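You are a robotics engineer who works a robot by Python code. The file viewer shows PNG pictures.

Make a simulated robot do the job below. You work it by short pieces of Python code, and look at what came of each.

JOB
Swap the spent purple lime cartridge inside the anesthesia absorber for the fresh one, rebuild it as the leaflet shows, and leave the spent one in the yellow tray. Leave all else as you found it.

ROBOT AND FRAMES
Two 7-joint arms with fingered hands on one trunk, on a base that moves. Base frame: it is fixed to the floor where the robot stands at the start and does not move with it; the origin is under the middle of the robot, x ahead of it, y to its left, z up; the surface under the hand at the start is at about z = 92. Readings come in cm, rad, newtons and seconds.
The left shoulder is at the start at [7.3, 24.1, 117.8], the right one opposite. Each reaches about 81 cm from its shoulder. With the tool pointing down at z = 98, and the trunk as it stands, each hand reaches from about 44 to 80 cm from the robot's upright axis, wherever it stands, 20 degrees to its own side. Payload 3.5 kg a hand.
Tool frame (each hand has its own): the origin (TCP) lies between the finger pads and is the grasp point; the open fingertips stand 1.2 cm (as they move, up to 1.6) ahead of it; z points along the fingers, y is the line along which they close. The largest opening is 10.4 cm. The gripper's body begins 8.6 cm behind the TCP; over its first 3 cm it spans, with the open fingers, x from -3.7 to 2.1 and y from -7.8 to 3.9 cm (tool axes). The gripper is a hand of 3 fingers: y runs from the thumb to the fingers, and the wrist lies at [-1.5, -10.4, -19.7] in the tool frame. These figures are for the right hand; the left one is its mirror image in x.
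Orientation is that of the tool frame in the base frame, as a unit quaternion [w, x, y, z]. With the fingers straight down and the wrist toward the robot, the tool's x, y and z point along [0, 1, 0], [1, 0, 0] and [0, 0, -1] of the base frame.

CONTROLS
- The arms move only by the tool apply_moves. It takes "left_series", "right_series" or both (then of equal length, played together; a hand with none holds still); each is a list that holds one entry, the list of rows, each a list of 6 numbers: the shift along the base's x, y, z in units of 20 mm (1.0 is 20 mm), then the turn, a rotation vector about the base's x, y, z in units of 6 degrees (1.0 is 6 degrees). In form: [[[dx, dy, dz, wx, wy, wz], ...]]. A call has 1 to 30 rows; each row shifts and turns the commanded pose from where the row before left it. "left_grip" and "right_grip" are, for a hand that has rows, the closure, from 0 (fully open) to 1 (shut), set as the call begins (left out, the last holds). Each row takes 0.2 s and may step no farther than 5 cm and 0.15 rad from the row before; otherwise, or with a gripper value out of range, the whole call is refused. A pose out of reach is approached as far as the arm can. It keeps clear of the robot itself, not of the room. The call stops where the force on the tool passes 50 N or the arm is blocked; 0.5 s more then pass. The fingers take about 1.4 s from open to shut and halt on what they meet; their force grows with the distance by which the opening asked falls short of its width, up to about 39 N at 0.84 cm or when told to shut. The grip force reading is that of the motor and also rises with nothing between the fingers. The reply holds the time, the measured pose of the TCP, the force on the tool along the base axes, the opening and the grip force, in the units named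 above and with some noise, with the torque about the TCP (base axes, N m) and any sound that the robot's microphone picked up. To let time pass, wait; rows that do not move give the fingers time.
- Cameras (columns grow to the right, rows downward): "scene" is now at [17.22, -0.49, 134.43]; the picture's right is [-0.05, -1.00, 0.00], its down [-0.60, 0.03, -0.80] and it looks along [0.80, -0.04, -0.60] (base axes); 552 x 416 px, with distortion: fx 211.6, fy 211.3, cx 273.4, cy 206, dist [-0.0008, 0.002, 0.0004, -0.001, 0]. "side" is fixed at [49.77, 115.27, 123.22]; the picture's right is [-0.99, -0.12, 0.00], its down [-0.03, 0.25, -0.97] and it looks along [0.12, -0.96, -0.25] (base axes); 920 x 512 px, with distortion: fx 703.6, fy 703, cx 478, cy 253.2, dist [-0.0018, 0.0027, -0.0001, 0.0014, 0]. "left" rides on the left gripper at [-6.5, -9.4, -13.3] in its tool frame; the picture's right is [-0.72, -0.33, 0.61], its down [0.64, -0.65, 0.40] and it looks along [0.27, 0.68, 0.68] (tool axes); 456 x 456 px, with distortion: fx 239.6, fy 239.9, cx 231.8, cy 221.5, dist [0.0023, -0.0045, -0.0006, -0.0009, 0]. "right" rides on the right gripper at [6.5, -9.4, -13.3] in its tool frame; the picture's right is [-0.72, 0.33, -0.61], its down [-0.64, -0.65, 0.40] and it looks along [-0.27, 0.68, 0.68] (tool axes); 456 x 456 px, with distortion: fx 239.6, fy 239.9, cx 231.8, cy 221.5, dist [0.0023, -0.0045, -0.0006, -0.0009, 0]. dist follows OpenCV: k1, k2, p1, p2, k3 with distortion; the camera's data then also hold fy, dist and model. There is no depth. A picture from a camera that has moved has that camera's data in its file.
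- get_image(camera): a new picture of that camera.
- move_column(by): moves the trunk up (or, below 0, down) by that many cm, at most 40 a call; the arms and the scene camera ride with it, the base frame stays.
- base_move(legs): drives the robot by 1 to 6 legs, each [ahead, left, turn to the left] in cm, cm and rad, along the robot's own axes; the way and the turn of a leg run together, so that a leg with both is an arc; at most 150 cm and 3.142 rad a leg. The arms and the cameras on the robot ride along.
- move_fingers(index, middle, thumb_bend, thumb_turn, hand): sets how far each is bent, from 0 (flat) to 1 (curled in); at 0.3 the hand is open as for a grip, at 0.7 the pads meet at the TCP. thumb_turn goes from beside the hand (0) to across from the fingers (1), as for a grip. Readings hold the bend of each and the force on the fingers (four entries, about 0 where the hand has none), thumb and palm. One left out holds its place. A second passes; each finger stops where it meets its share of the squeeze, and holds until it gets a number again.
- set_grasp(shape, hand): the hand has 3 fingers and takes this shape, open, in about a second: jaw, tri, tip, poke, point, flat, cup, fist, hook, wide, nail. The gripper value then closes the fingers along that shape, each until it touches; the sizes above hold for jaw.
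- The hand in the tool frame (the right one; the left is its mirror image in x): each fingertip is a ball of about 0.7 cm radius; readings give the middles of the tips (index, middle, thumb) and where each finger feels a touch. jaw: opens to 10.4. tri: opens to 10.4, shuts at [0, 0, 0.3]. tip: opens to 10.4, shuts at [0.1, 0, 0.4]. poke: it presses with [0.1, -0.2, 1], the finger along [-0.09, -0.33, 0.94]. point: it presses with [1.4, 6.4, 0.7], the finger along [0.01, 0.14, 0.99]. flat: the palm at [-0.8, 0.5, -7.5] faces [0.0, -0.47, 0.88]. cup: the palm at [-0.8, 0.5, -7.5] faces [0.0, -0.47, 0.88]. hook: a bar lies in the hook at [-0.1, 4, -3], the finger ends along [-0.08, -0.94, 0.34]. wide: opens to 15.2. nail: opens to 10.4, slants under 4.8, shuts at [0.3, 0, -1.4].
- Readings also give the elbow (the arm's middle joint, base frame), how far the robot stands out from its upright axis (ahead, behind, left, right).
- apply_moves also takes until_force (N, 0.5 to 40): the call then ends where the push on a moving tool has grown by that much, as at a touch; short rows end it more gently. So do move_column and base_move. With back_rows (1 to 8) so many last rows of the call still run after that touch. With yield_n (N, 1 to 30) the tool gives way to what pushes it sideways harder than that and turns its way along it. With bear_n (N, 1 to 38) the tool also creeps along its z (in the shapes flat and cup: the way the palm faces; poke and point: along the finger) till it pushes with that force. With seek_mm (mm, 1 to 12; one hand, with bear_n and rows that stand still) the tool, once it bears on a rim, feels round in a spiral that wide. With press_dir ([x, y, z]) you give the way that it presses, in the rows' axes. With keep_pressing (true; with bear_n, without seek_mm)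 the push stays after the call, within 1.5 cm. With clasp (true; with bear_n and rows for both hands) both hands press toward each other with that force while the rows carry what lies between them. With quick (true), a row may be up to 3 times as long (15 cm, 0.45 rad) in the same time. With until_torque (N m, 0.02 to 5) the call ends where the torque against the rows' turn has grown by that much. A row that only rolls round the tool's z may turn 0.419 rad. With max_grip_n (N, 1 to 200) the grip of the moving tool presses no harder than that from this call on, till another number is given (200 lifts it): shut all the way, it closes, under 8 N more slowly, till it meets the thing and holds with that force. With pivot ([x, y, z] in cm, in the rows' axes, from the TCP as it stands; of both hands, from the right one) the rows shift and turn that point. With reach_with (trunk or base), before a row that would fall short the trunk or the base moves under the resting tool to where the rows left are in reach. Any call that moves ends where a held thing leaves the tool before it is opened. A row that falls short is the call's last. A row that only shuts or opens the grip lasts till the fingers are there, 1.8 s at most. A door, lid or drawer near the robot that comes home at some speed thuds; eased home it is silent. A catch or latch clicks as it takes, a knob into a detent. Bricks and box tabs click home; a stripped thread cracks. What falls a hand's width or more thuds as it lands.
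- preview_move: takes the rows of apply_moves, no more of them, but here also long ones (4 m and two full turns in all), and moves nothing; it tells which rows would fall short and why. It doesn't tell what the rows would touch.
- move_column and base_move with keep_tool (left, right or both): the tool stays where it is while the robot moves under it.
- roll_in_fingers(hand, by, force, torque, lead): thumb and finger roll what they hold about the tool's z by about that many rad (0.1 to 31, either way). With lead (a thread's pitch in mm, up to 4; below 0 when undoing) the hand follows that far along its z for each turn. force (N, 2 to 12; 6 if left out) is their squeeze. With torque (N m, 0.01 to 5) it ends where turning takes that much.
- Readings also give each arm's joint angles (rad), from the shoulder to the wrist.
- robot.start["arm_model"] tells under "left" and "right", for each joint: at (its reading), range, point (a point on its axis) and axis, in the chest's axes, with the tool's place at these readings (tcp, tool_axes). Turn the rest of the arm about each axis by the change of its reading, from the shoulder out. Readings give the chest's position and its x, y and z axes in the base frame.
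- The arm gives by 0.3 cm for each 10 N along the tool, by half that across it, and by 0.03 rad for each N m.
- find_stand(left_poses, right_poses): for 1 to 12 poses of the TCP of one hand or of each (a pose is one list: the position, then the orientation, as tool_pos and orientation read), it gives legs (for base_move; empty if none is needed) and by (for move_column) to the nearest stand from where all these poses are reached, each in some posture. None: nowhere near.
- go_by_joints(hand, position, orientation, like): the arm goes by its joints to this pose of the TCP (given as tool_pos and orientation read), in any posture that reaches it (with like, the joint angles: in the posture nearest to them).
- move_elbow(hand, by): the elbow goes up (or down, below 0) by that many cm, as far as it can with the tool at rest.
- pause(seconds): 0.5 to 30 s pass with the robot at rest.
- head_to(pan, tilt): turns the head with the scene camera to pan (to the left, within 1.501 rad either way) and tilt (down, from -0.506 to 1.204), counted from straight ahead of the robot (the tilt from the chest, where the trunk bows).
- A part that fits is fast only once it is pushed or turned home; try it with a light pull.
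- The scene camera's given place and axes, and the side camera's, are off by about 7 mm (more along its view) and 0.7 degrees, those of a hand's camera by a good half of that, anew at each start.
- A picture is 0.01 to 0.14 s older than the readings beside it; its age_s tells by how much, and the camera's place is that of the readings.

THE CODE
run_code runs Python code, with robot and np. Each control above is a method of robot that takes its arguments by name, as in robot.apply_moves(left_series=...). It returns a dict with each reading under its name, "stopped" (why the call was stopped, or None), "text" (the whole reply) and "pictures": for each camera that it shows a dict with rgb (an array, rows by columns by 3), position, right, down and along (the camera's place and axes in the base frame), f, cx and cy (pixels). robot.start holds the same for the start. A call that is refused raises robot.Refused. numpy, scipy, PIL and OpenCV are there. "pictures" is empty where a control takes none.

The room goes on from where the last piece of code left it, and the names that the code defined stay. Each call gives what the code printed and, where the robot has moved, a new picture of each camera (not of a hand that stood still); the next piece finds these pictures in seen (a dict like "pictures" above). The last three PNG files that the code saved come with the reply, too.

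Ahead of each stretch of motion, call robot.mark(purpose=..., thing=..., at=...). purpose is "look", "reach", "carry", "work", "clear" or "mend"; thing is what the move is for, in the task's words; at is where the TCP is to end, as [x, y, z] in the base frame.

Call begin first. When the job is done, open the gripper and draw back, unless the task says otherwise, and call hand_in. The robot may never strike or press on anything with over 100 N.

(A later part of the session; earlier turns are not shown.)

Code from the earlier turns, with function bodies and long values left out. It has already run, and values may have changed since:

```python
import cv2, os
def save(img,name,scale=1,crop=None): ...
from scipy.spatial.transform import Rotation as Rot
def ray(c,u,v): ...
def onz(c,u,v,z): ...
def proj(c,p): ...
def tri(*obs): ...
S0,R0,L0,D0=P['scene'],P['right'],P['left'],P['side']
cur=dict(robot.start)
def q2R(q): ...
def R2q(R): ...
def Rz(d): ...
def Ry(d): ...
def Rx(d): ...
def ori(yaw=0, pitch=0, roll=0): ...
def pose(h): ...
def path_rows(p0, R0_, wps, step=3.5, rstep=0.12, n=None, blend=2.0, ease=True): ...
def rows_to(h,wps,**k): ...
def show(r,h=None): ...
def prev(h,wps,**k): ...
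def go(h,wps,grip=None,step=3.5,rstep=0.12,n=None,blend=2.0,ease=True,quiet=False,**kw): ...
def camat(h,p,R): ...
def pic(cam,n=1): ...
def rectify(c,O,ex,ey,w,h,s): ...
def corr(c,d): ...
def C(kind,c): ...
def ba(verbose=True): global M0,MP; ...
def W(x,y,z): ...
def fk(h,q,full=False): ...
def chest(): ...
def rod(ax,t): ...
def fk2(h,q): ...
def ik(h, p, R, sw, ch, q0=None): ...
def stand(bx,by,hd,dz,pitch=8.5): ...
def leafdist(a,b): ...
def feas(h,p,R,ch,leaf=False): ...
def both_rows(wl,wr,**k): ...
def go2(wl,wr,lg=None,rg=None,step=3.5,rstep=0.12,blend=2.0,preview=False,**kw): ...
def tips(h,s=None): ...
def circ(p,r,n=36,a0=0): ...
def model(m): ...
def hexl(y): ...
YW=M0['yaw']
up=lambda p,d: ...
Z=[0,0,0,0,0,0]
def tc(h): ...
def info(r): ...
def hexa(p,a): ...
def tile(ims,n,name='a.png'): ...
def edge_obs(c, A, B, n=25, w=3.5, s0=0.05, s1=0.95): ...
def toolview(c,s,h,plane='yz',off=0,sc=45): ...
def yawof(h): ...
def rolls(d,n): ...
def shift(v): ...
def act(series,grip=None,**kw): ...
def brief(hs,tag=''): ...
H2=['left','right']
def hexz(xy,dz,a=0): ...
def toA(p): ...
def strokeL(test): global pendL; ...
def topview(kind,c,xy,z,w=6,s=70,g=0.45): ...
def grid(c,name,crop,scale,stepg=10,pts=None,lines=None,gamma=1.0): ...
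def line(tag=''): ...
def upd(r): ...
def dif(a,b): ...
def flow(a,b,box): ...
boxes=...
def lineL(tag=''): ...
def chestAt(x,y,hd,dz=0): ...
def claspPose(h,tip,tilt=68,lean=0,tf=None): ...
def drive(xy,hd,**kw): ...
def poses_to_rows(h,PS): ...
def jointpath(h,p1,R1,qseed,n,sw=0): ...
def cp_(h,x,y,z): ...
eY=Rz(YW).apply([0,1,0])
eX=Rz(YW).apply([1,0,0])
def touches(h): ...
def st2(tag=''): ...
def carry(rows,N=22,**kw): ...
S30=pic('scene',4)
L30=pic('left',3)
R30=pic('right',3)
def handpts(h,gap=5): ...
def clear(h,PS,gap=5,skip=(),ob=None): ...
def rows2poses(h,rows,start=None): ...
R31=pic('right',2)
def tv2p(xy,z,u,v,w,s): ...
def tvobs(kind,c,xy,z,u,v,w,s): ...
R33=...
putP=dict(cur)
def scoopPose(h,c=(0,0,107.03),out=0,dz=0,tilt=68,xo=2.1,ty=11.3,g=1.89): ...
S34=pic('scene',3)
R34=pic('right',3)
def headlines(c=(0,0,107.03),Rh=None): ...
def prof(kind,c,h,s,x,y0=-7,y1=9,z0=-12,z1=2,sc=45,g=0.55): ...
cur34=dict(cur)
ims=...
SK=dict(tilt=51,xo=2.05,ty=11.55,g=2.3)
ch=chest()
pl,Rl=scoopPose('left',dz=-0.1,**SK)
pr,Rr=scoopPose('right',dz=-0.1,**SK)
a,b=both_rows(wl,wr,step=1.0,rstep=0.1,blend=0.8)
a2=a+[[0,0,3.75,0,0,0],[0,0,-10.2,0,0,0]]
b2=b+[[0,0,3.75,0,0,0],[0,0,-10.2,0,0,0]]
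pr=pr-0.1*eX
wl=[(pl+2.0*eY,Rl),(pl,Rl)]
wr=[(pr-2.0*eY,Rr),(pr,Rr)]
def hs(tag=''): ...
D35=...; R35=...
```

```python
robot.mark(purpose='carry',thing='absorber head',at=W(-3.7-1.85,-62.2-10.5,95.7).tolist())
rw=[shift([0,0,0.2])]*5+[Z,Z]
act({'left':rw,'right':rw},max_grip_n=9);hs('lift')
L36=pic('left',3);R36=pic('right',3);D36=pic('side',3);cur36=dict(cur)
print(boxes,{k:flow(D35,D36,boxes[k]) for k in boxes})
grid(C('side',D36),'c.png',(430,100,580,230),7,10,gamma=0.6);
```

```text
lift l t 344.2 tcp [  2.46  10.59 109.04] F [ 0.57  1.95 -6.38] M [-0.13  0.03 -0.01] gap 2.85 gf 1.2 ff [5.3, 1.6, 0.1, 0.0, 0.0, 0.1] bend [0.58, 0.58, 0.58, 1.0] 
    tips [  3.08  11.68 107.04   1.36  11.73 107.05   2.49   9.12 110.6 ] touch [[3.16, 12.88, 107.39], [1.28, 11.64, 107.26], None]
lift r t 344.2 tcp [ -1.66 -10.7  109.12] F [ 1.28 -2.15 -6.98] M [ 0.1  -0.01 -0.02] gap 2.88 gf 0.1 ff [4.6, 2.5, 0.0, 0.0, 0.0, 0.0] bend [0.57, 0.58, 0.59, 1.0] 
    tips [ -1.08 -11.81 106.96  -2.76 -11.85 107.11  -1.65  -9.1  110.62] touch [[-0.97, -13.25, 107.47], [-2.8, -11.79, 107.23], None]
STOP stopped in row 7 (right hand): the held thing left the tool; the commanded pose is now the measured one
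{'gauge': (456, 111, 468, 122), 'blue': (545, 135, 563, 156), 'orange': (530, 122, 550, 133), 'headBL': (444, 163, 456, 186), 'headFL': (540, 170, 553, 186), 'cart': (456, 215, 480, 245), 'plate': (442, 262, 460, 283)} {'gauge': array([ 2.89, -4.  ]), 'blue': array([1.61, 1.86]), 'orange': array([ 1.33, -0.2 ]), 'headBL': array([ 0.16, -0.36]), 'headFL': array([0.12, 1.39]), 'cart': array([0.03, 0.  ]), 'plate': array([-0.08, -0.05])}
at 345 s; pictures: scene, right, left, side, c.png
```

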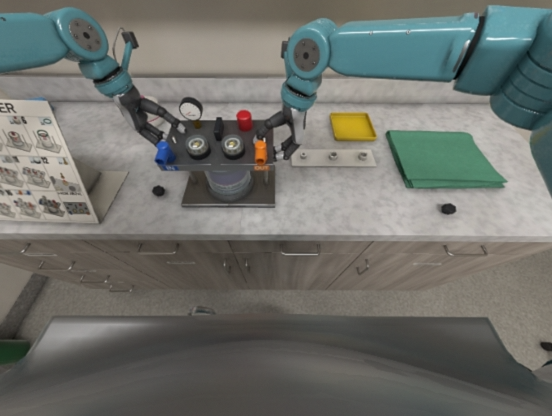

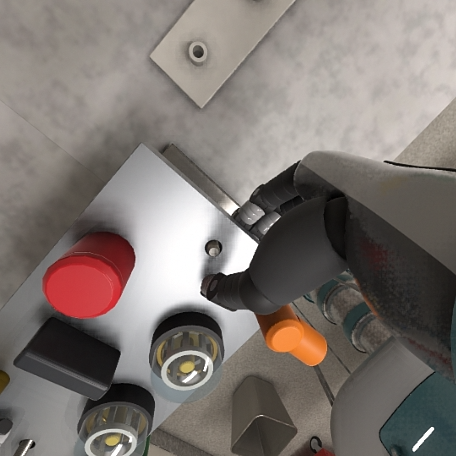

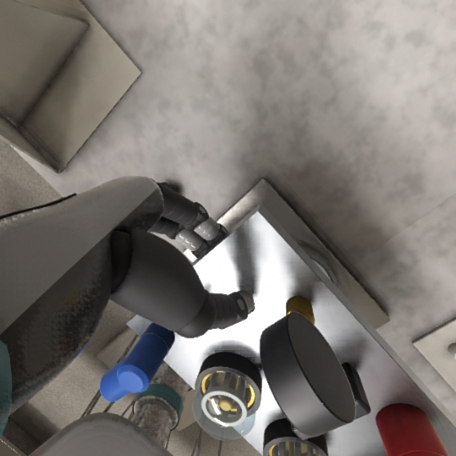

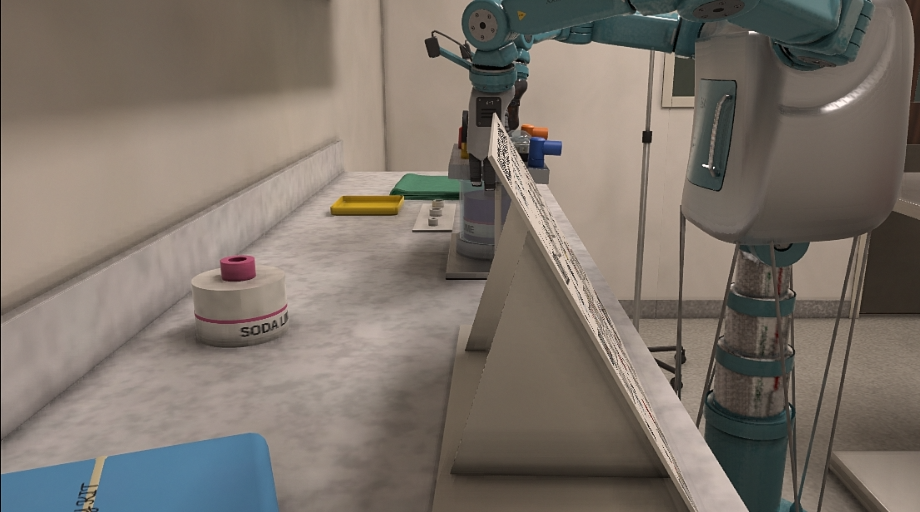

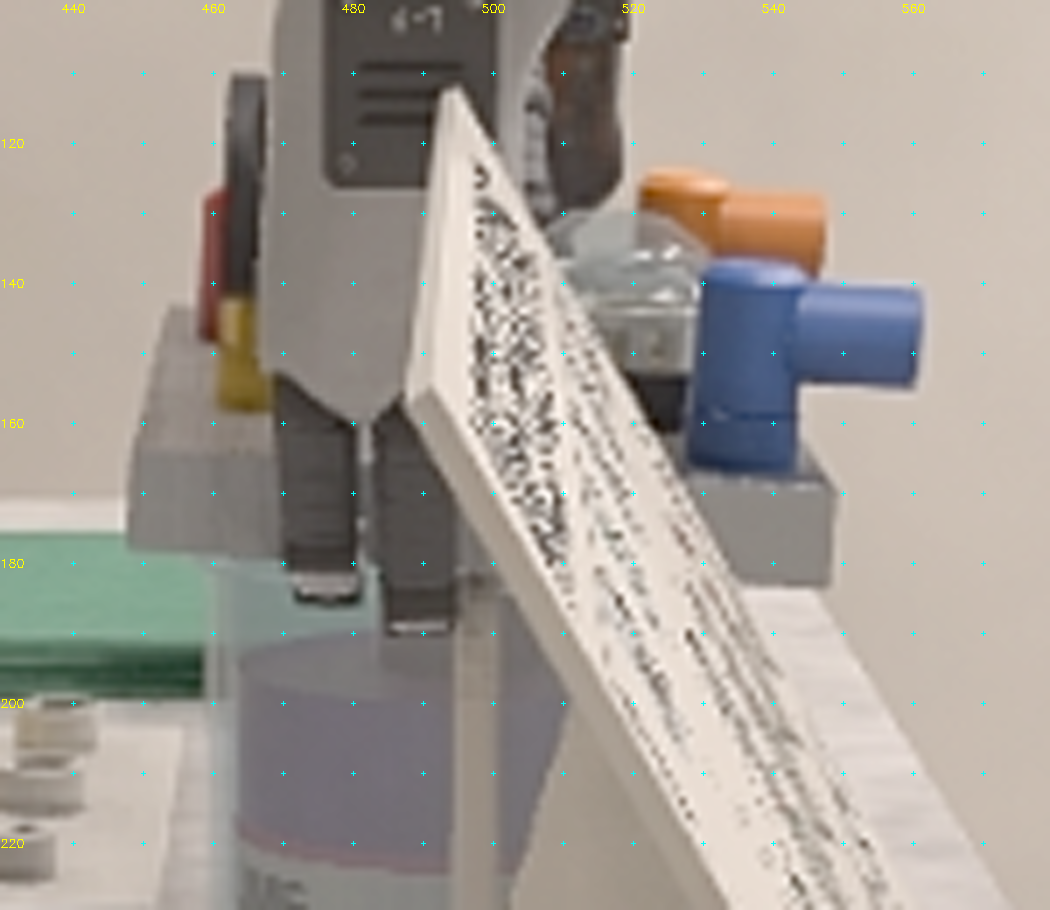

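```python
r=upd(robot.move_fingers(thumb_bend=0.68,hand='left'));hs('thL')
r=upd(robot.move_fingers(thumb_bend=0.68,hand='right'));hs('thR')
L37=pic('left',3);R37=pic('right',3);D37=pic('side',3);cur37=dict(cur)
grid(C('side',D37),'c.png',(430,100,580,230),7,10,gamma=0.6);
```

```text
thL l t 346.5 tcp [  2.46  10.46 109.09] F [ 0.12 -0.14 -1.11] M [-0.27  0.03  0.03] gap 2.48 gf 8.3 ff [6.5, 2.9, 0.0, 0.0, 6.2, 0.1] bend [0.56, 0.57, 0.65, 1.0] 
    tips [  3.04  11.66 106.81   1.34  11.51 106.85   2.31   9.34 109.92] touch [[3.21, 12.88, 107.24], [1.34, 11.68, 107.13], [2.5, 9.28, 109.44]]
thL r t 346.5 tcp [ -1.73 -10.57 109.07] F [ 0.29 -3.2  -6.91] M [ 0.11  0.02 -0.01] gap 2.79 gf 0.1 ff [5.4, 2.7, 0.1, 0.1, 0.0, 0.0] bend [0.6, 0.6, 0.59, 1.0] 
    tips [ -1.15 -11.53 107.28  -2.86 -11.58 107.31  -1.72  -8.98 110.57] touch [[-1.1, -12.97, 107.54], [-2.81, -11.55, 107.45], None]
thR l t 347.7 tcp [  2.41  10.6  109.01] F [ 0.69 -2.49  0.02] M [-0.28  0.05  0.02] gap 2.46 gf 7.7 ff [6.9, 3.3, 0.0, 0.0, 5.8, 0.0] bend [0.55, 0.57, 0.65, 1.0] 
    tips [  2.99  11.8  106.73   1.29  11.64 106.77   2.26   9.48 109.84] touch [[3.07, 13.09, 107.13], [1.32, 11.74, 107.23], [2.31, 9.55, 109.28]]
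thR r t 347.7 tcp [ -1.71 -10.52 109.1 ] F [ 0.08 -2.58 -2.8 ] M [0.16 0.01 0.  ] gap 2.29 gf 6.5 ff [7.1, 3.6, 0.1, 0.0, 2.6, 0.0] bend [0.57, 0.58, 0.66, 1.0] 
    tips [ -1.06 -11.61 106.95  -2.85 -11.62 107.14  -1.75  -9.24 109.92] touch [[-1.01, -13.03, 107.38], [-2.78, -11.54, 107.35], [-1.69, -9.26, 109.5]]
at 348 s; pictures: scene, right, left, side, c.png
```

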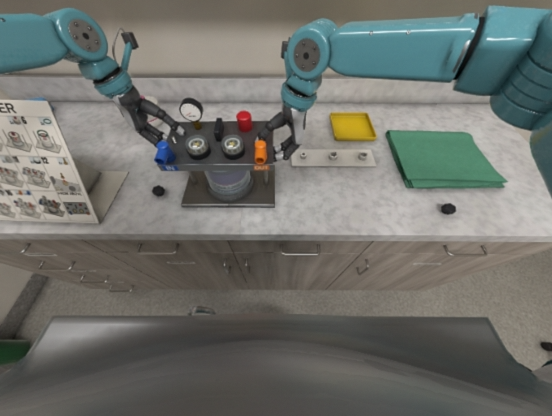

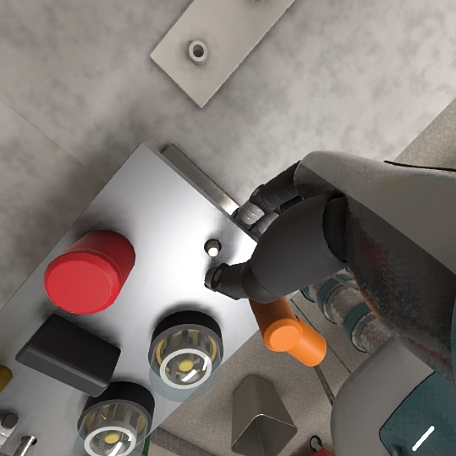

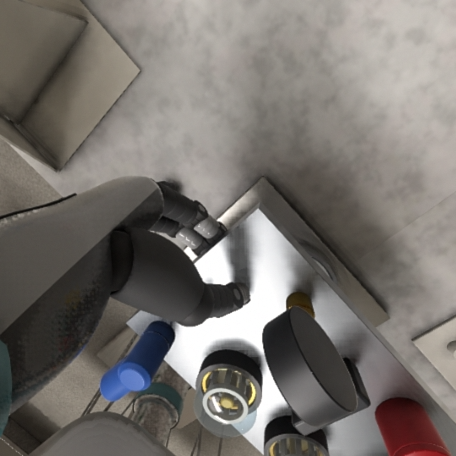

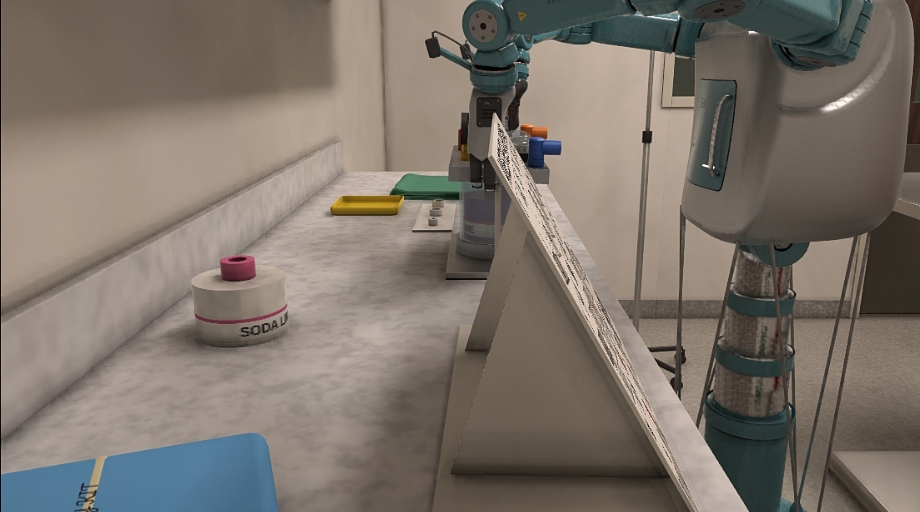

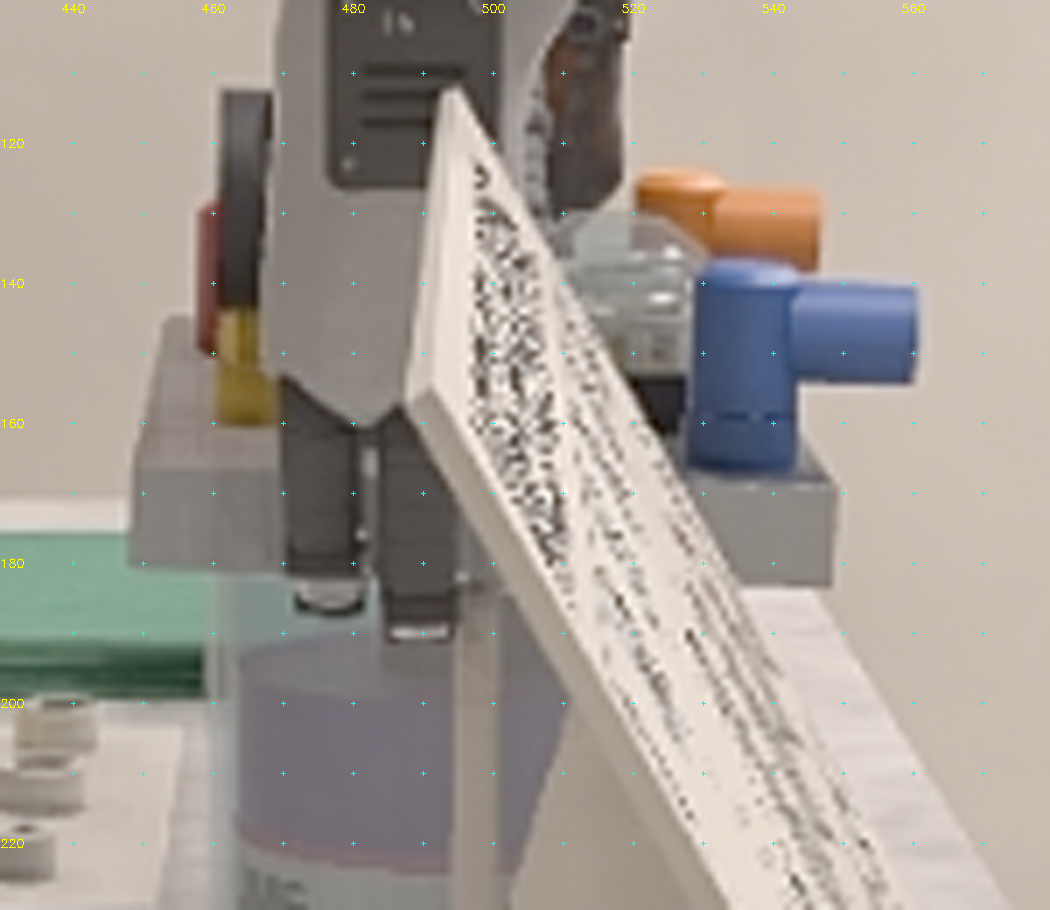

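```python
rw=[Z]*3+[shift([0,0,0.2])]*5+[Z,Z]
act({'left':rw,'right':rw},0.77,max_grip_n=20);hs('lift')
L38=pic('left',3);R38=pic('right',3);D38=pic('side',3);cur38=dict(cur)
grid(C('side',D38),'c.png',(430,100,580,230),7,10,gamma=0.6);
```

```text
lift l t 350.4 tcp [  2.29  10.72 110.01] F [  0.4    2.13 -10.35] M [-0.17 -0.05 -0.02] gap 2.57 gf 0.1 ff [6.4, 5.3, 0.0, 0.0, 0.1, 0.0] bend [0.54, 0.55, 0.64, 1.0] 
    tips [  2.93  12.02 107.59   1.23  11.92 107.68   2.18   9.52 110.98] touch [[2.94, 12.96, 107.91], [1.16, 11.92, 107.83], None]
lift r t 350.4 tcp [ -1.55 -10.64 110.13] F [ 0.83 -3.56 -7.71] M [ 0.07 -0.02 -0.02] gap 2.41 gf 0.0 ff [4.8, 3.5, 0.1, 0.0, 0.0, 0.0] bend [0.55, 0.56, 0.64, 1.0] 
    tips [ -0.88 -11.83 107.91  -2.72 -11.85 107.97  -1.55  -9.22 111.3 ] touch [[-0.9, -13.12, 108.25], [-2.69, -11.89, 108.08], None]
at 350 s; pictures: scene, right, left, side, c.png
```

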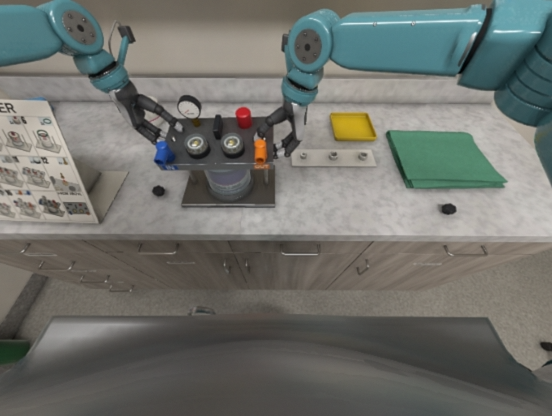

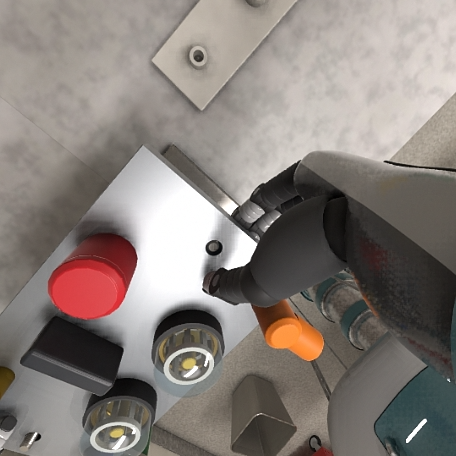

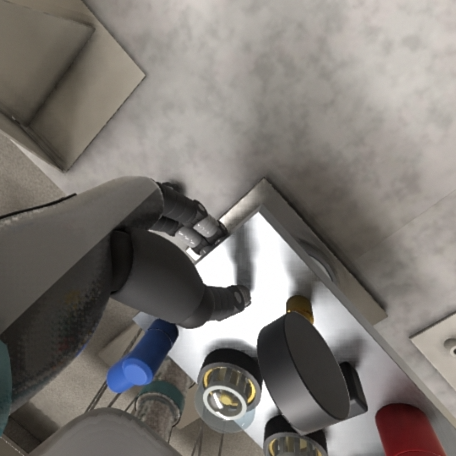

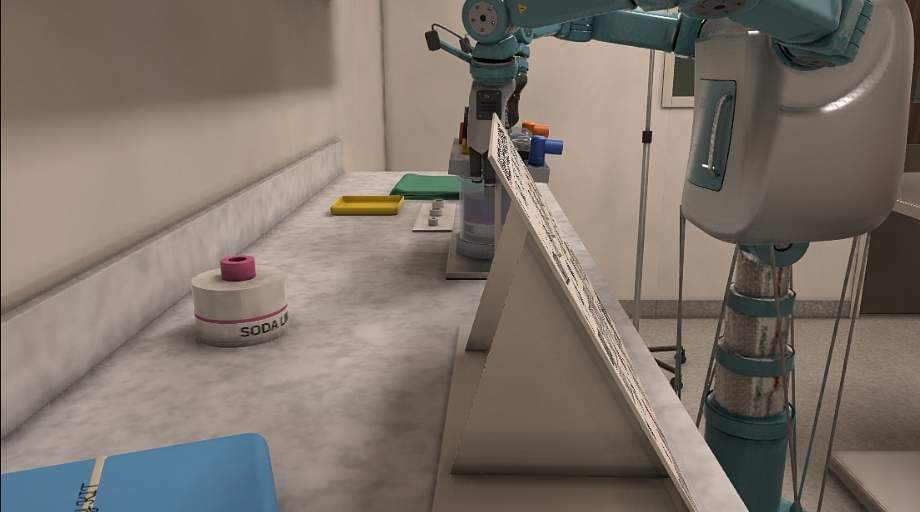

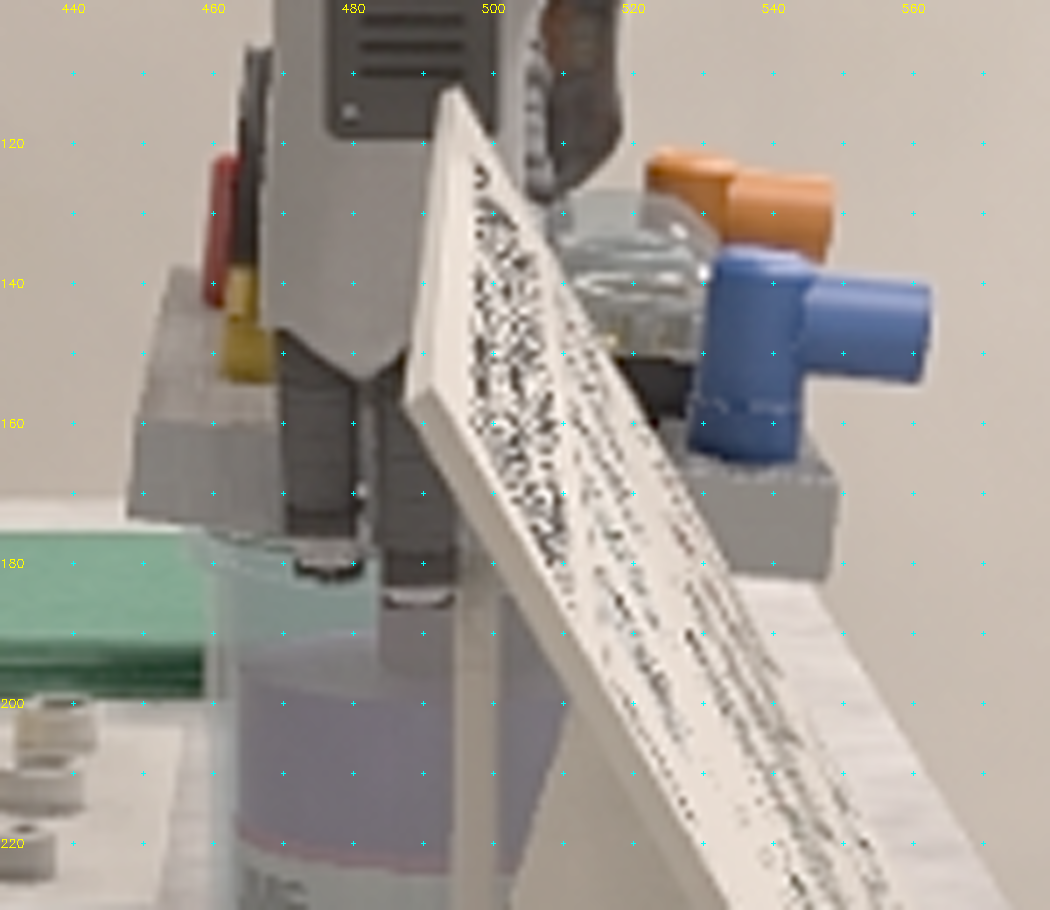

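```python
upd(robot.pause(seconds=1.0));hs('rest')
D39=pic('side',4);S39=pic('scene',4)
print({k:flow(D35,D39,boxes[k]) for k in('cart','plate','blue','gauge')})
a=grid(C('side',D35),'t.png',(435,140,515,290),7,10,gamma=0.7);b=grid(C('side',D39),'t.png',(435,140,515,290),7,10,gamma=0.7)
tile([a,b],2,'a.png')
a=grid(C('right',R38),'t.png',(170,200,270,300),6,10,gamma=0.7);b=grid(C('right',R35),'t.png',(170,200,270,300),6,10,gamma=0.7)
tile([b,a],2,'b.png')
grid(C('scene',S39),'c.png',(140,90,310,220),7,0,gamma=0.7);
```

```text
rest l t 351.4 tcp [  2.34  10.59 110.17] F [ 0.56  2.48 -5.98] M [-0.26  0.   -0.03] gap 2.68 gf 13.9 ff [10.7, 5.4, 0.0, 0.0, 10.4, 0.0] bend [0.57, 0.56, 0.64, 1.0] 
    tips [  2.92  11.81 107.98   1.24  11.79 107.94   2.33   9.75 110.97] touch [[3.01, 12.87, 108.19], [1.17, 11.8, 108.07], [2.32, 9.74, 110.5]]
rest r t 351.4 tcp [ -1.56 -10.65 110.18] F [ 1.31 -3.21 -7.25] M [ 0.07 -0.03  0.  ] gap 2.41 gf 0.1 ff [4.0, 3.3, 0.0, 0.1, 0.0, 0.1] bend [0.56, 0.57, 0.64, 1.0] 
    tips [ -0.99 -11.78 108.02  -2.87 -11.83 108.09  -1.56  -9.24 111.35] touch [[-0.85, -13.08, 108.36], [-2.67, -11.85, 108.31], None]
{'cart': array([ 0.02, -0.  ]), 'plate': array([-0.09, -0.06]), 'blue': array([ 2.41, -2.56]), 'gauge': array([0.39, 7.61])}
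at 351 s; pictures: scene, side, a.png, b.png, c.png
```

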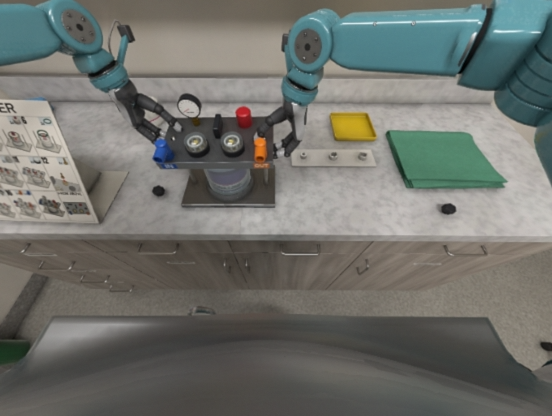

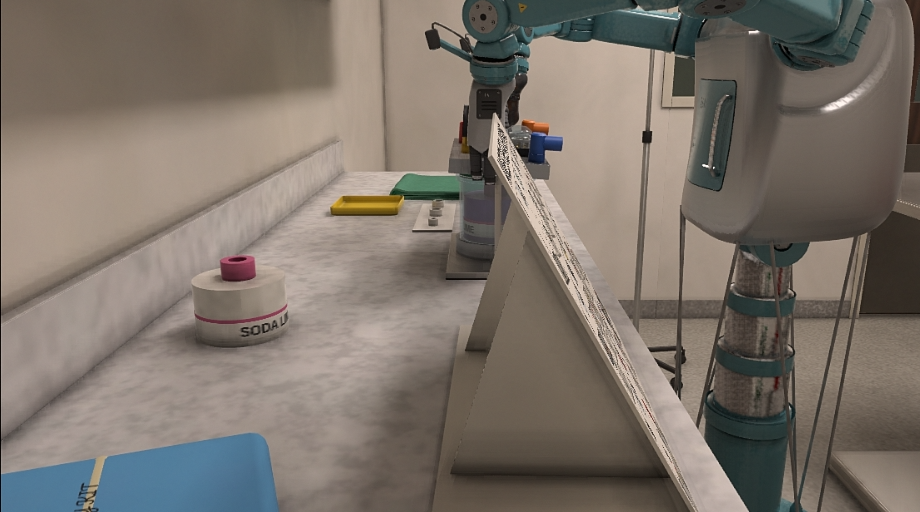

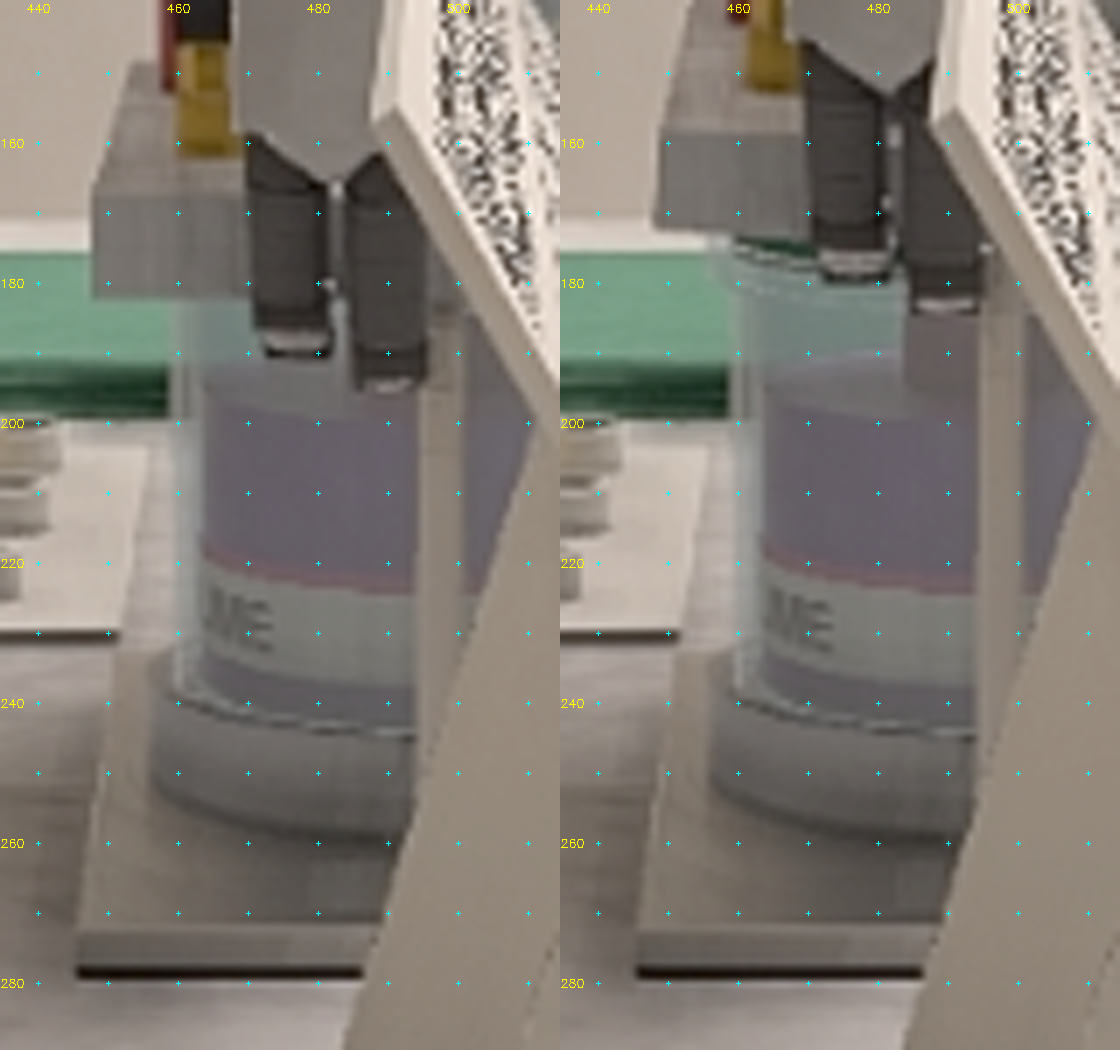

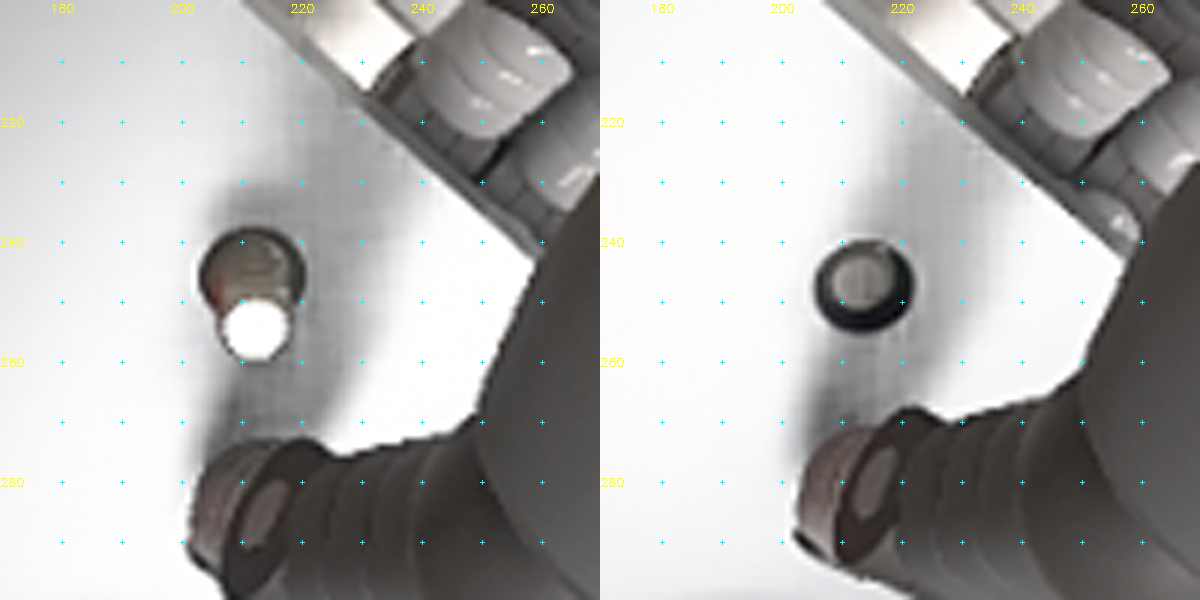

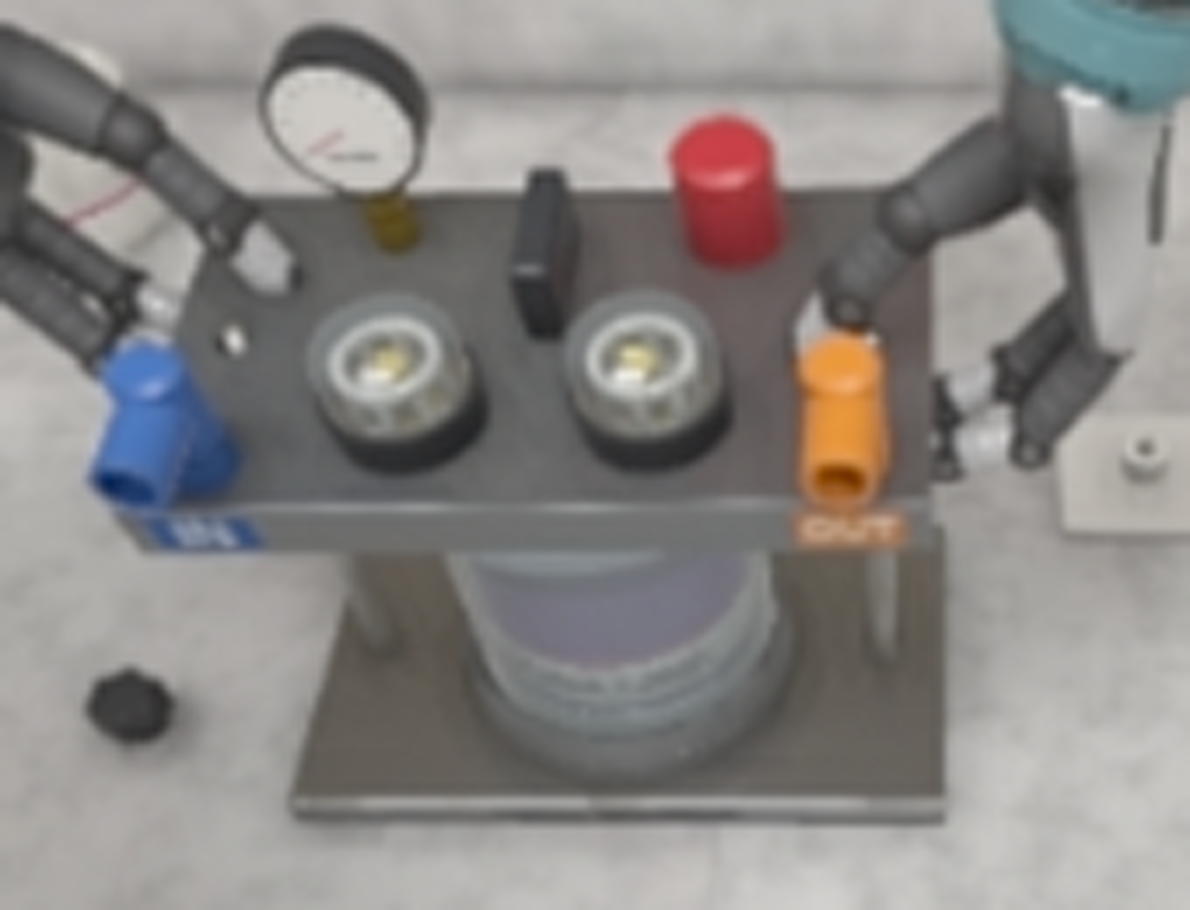

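```python
def rigid_rows(cpt,dpos,rv_deg,n,w=None,start=None):
    # both hands move as one body: point cpt (base) shifts by dpos, turning by rv_deg (base axes)
    w=np.ones(n) if w is None else np.array(w,float);ss=np.cumsum(w)/w.sum();out={}
    for h in H2:
        p,R=start[h] if start else pose(h);rows=[];pp,RR=p,R
        for s in ss:
            Q=Rot.from_rotvec(np.radians(rv_deg)*s);pn=cpt+np.array(dpos)*s+Q.apply(p-cpt);Rn=Q*R
            rows.append([float(x) for x in list((pn-pp)/2)+list(np.degrees((Rn*RR.inv()).as_rotvec())/6)]);pp,RR=pn,Rn
        out[h]=rows
    return out
rr=rigid_rows(W(0,0,109.2),[0,0,0.8],4.0*eY,4)
rl=[Z,Z,Z]+rr['left']+[Z,Z,Z];rr_=[Z,Z,Z]+rr['right']+[Z,Z,Z]
upd(robot.apply_moves(left_series=[rl],right_series=[rr_],right_grip=0.815));hs('level')
L40=pic('left',3);R40=pic('right',3);D40=pic('side',3);cur40=dict(cur)
grid(C('side',D40),'c.png',(430,100,580,230),7,10,gamma=0.6);
```

```text
level l t 354.1 tcp [  2.42  10.64 110.58] F [ 1.9   2.81 -8.92] M [-0.26 -0.07 -0.03] gap 2.7 gf 11.9 ff [8.9, 5.5, 0.0, 0.0, 5.1, 0.0] bend [0.56, 0.55, 0.65, 1.0] 
    tips [  2.95  11.98 108.29   1.19  11.82 108.25   2.51   9.77 111.32] touch [[2.99, 13.07, 108.59], [1.13, 11.89, 108.51], [2.75, 8.97, 110.93]]
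level r t 354.1 tcp [ -1.45 -10.57 111.22] F [-0.67 -5.07 -4.99] M [ 0.43 -0.08  0.03] gap 2.3 gf 18.1 ff [15.0, 7.5, 0.0, 0.1, 15.4, 0.1] bend [0.6, 0.58, 0.65, 1.0] 
    tips [ -0.96 -11.58 109.28  -2.68 -11.68 109.25  -1.58  -9.91 111.85] touch [[-0.96, -12.14, 109.43], [-2.78, -11.64, 109.4], [-1.22, -9.12, 111.61]]
at 354 s; pictures: scene, right, left, side, c.png
```

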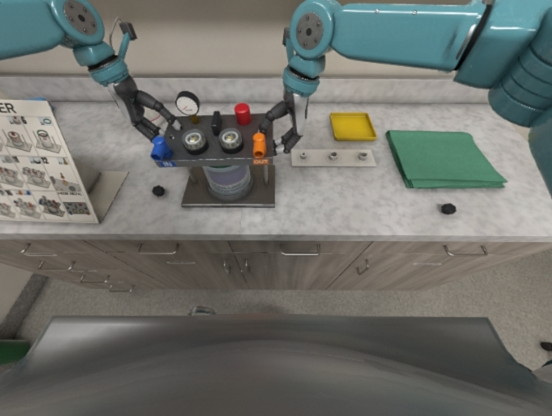

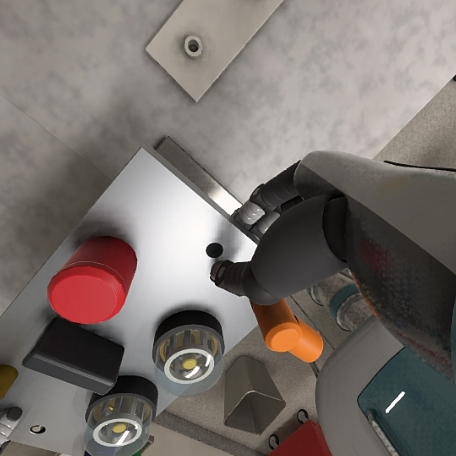

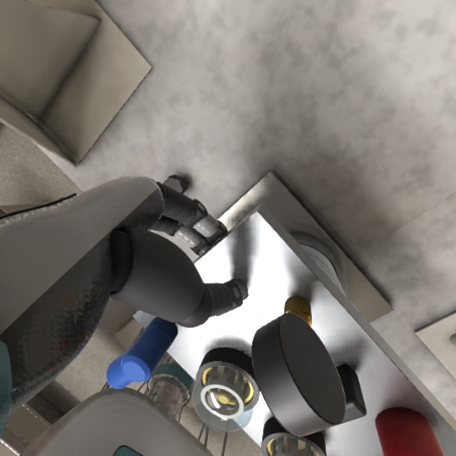

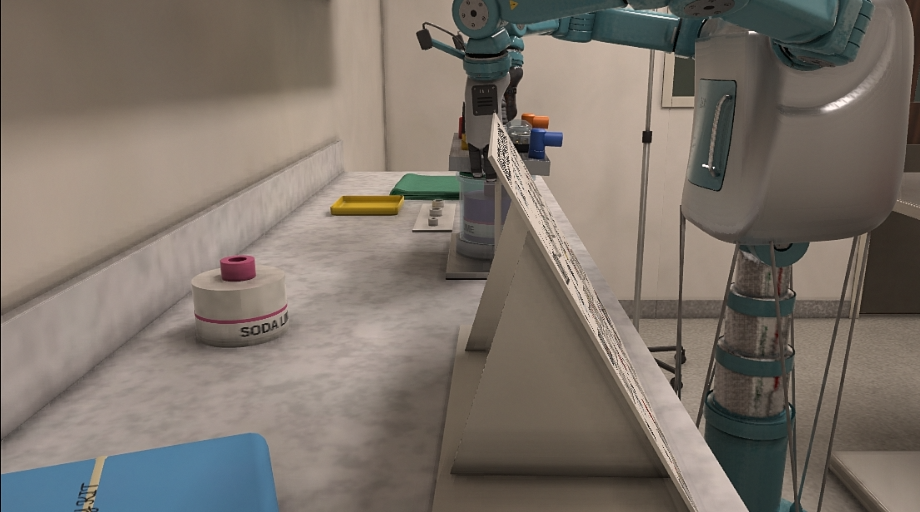

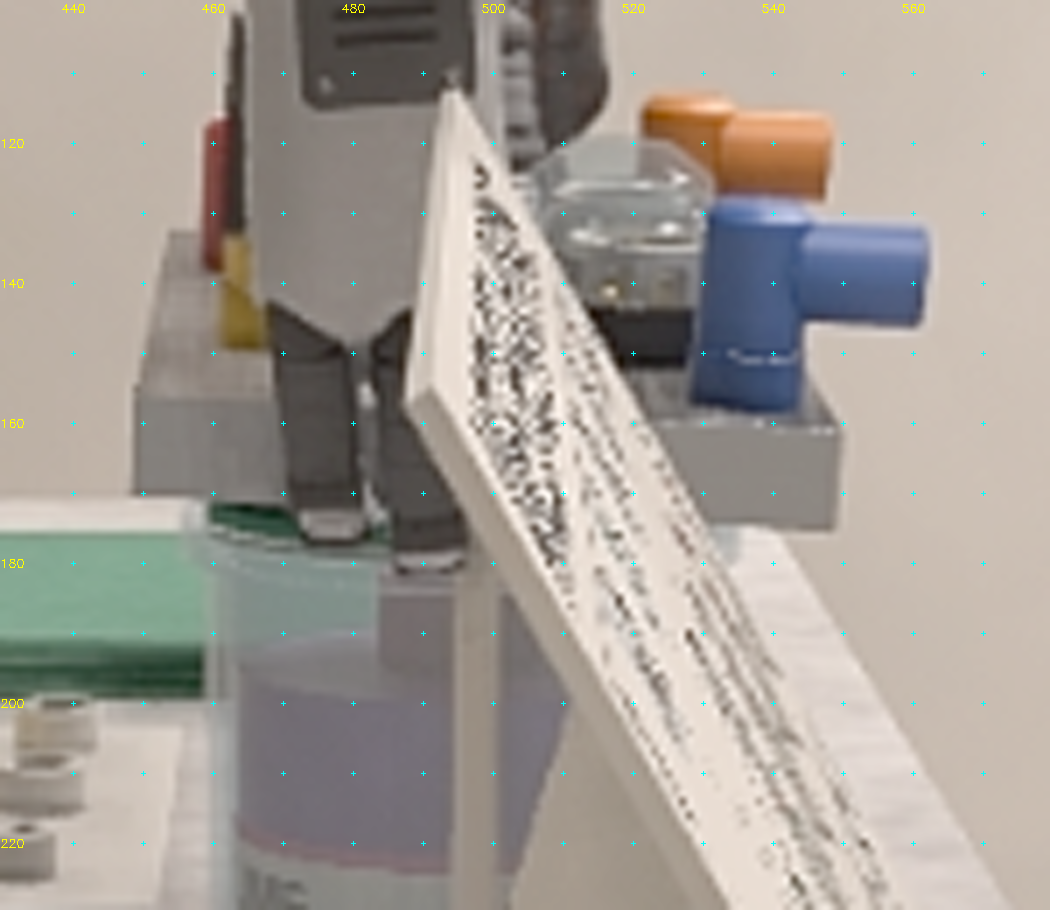

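```python
rr=rigid_rows(W(0,0,110),[0,0,2.8],2.0*eY+2.0*eX,5,w=[0.6,1,1,1,1])
rl=rr['left']+[shift([0,0,0.8])]*2+[shift([0,0,0.6])];rr_=rr['right']+[shift([0,0,0.8])]*2+[shift([0,0,0.6])]
upd(robot.apply_moves(left_series=[rl],right_series=[rr_],until_force=14));hs('up')
upd(robot.pause(seconds=0.5));hs('rest')
L41=pic('left',3);R41=pic('right',3);D41=pic('side',3);S41=pic('scene',3);cur41=dict(cur)
grid(C('side',D41),'c.png',(430,70,580,200),7,10,gamma=0.6);
```

```text
up l t 356.8 tcp [  2.5   10.73 115.96] F [ 0.47  4.38 -7.9 ] M [-0.47 -0.07  0.03] gap 2.73 gf 15.9 ff [9.5, 7.2, 0.0, 0.1, 9.5, 0.0] bend [0.56, 0.55, 0.65, 1.0] 
    tips [  2.93  12.13 113.69   1.1   12.1  113.8    2.52  10.01 116.65] touch [[2.97, 13.21, 113.95], [1.09, 12.03, 113.93], [2.82, 9.2, 116.19]]
up r t 356.8 tcp [ -1.4  -10.59 115.76] F [-2.41 -3.01 -6.4 ] M [ 0.5  -0.02  0.01] gap 2.29 gf 16.0 ff [13.3, 7.6, 0.0, 0.1, 14.3, 0.0] bend [0.59, 0.58, 0.65, 1.0] 
    tips [ -0.97 -11.57 113.75  -2.7  -11.65 113.8   -1.35  -9.85 116.47] touch [[-0.86, -12.3, 113.91], [-2.67, -11.61, 113.88], [-1.44, -9.19, 116.14]]
rest l t 357.3 tcp [  2.54  10.7  115.94] F [ 1.32  4.78 -6.44] M [-0.51 -0.05  0.06] gap 2.66 gf 12.9 ff [12.0, 7.3, 0.1, 0.1, 12.3, 0.0] bend [0.56, 0.55, 0.64, 1.0] 
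    tips [  2.89  12.   113.79   1.22  11.97 113.68   2.57   9.98 116.63] touch [[3.01, 13.15, 113.85], [1.22, 11.99, 113.92], [2.99, 9.13, 116.15]]
rest r t 357.3 tcp [ -1.41 -10.59 115.77] F [-1.21 -4.56 -5.97] M [ 0.58 -0.06 -0.03] gap 2.29 gf 18.5 ff [15.3, 8.4, 0.0, 0.0, 16.7, 0.0] bend [0.59, 0.58, 0.65, 1.0] 
    tips [ -0.98 -11.57 113.76  -2.71 -11.65 113.81  -1.38  -9.92 116.57] touch [[-0.97, -12.39, 113.94], [-2.73, -11.71, 113.9], [-1.36, -9.22, 116.12]]
at 357 s; pictures: scene, right, left, side, c.png
```

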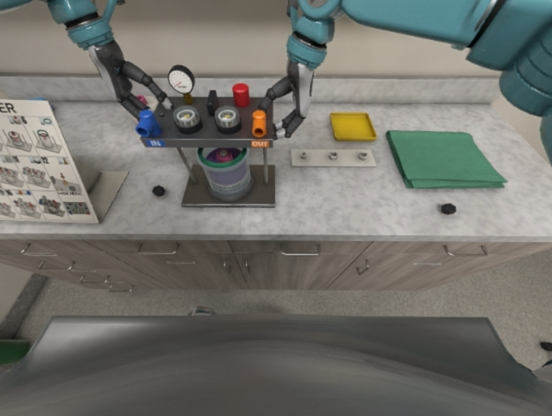

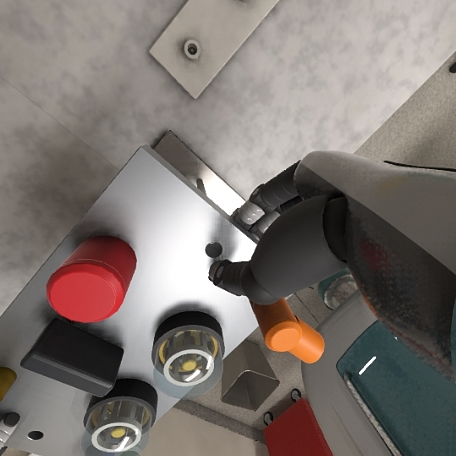

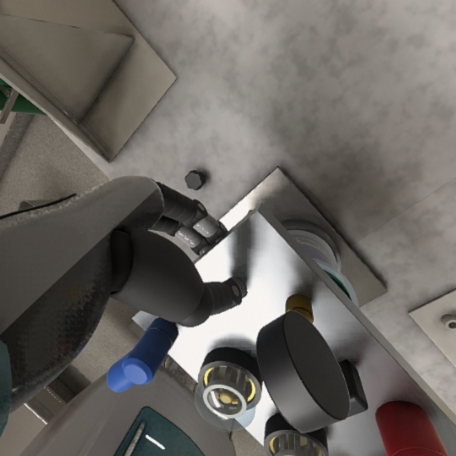

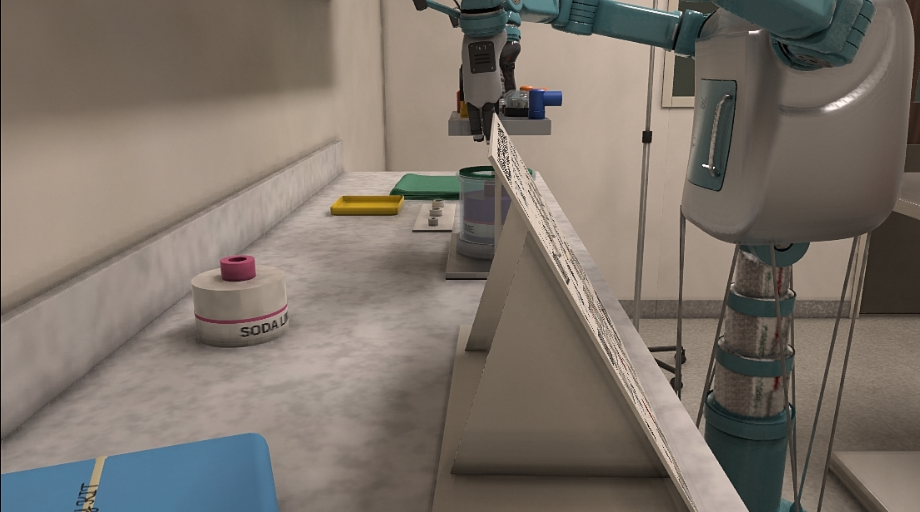

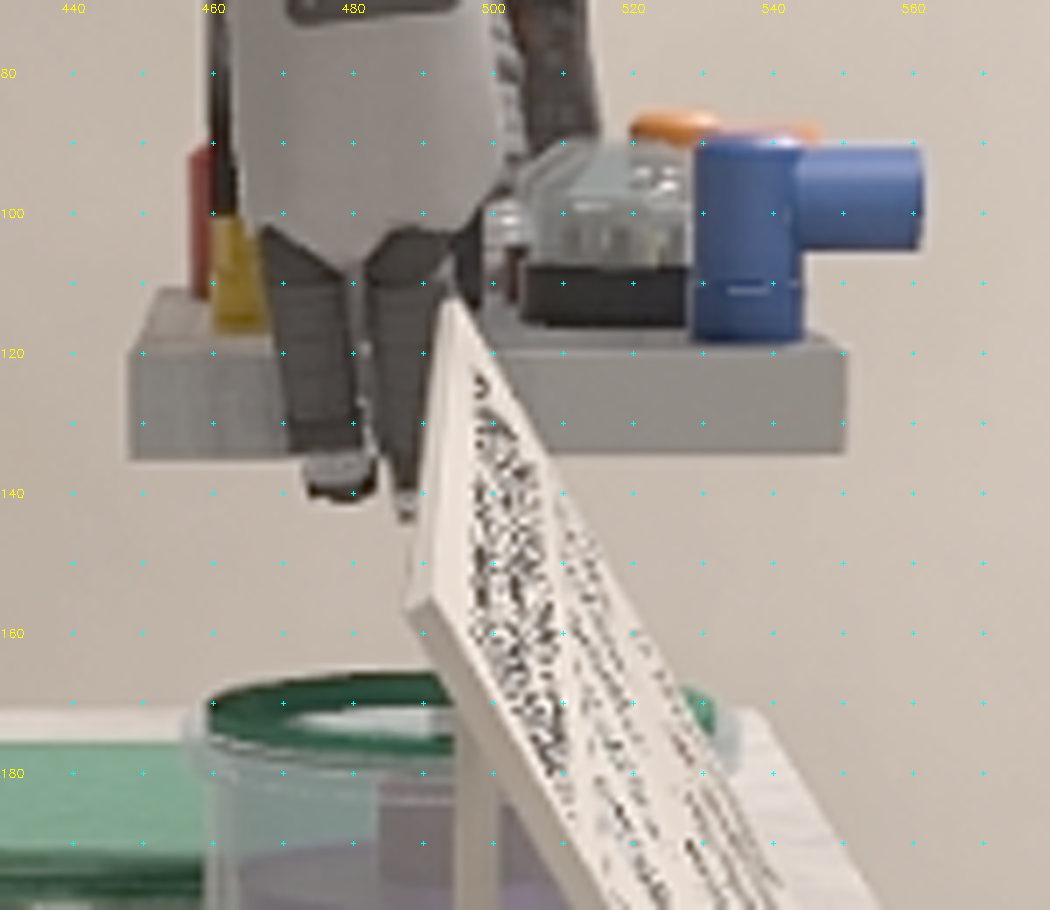

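```python
print('bin',toA(tri((C('right',R41),250,380),(C('left',L41),35,430))[0]) , toA(tri((C('right',R30),257,300),(C('left',L30),20,165))[0]))
print('bin floor',toA(onz(C('right',R30),257,266,0)),toA(onz(C('right',R34),262,330,0)))
print('dark thing',toA(onz(C('scene',S41),547,350,0)),toA(onz(C('scene',S30),540,345,0)))
print('pole',[toA(onz(C('right',R31),u,v,0)) for u,v in[(337,432),(303,407),(325,383),(347,420)]])
print('pole',[toA(onz(C('right',R33),u,v,0)) for u,v in[(296,357),(279,404),(310,391),(308,340)]])
print(toA(np.r_[cur['robot x, y, heading'][:2],0]),cur['stands out'])
grid(C('scene',S41),'a.png',(140,100,320,220),7,0,gamma=0.7);
```

```text
bin [-23.46   7.33 113.47] [-91.12  54.9   51.78]
bin floor [-122.84   67.75    0.  ] [-113.37   78.55    0.  ]
dark thing [ -43.03 -167.21    0.  ] [ -41.32 -167.51    0.  ]
pole [array([ -68.2 , -172.56,    0.  ]), array([ -50.81, -144.53,   -0.  ]), array([ -42.87, -170.84,    0.  ]), array([ -65.19, -186.44,    0.  ])]
pole [array([ -68.74, -169.  ,    0.  ]), array([ -79.1 , -142.95,    0.  ]), array([ -88.18, -168.77,    0.  ]), array([ -66.73, -186.18,    0.  ])]
[-51.81 -13.26   0.  ] [64.7, 24.0, 48.0, 36.2]
at 357 s; pictures: a.png
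```

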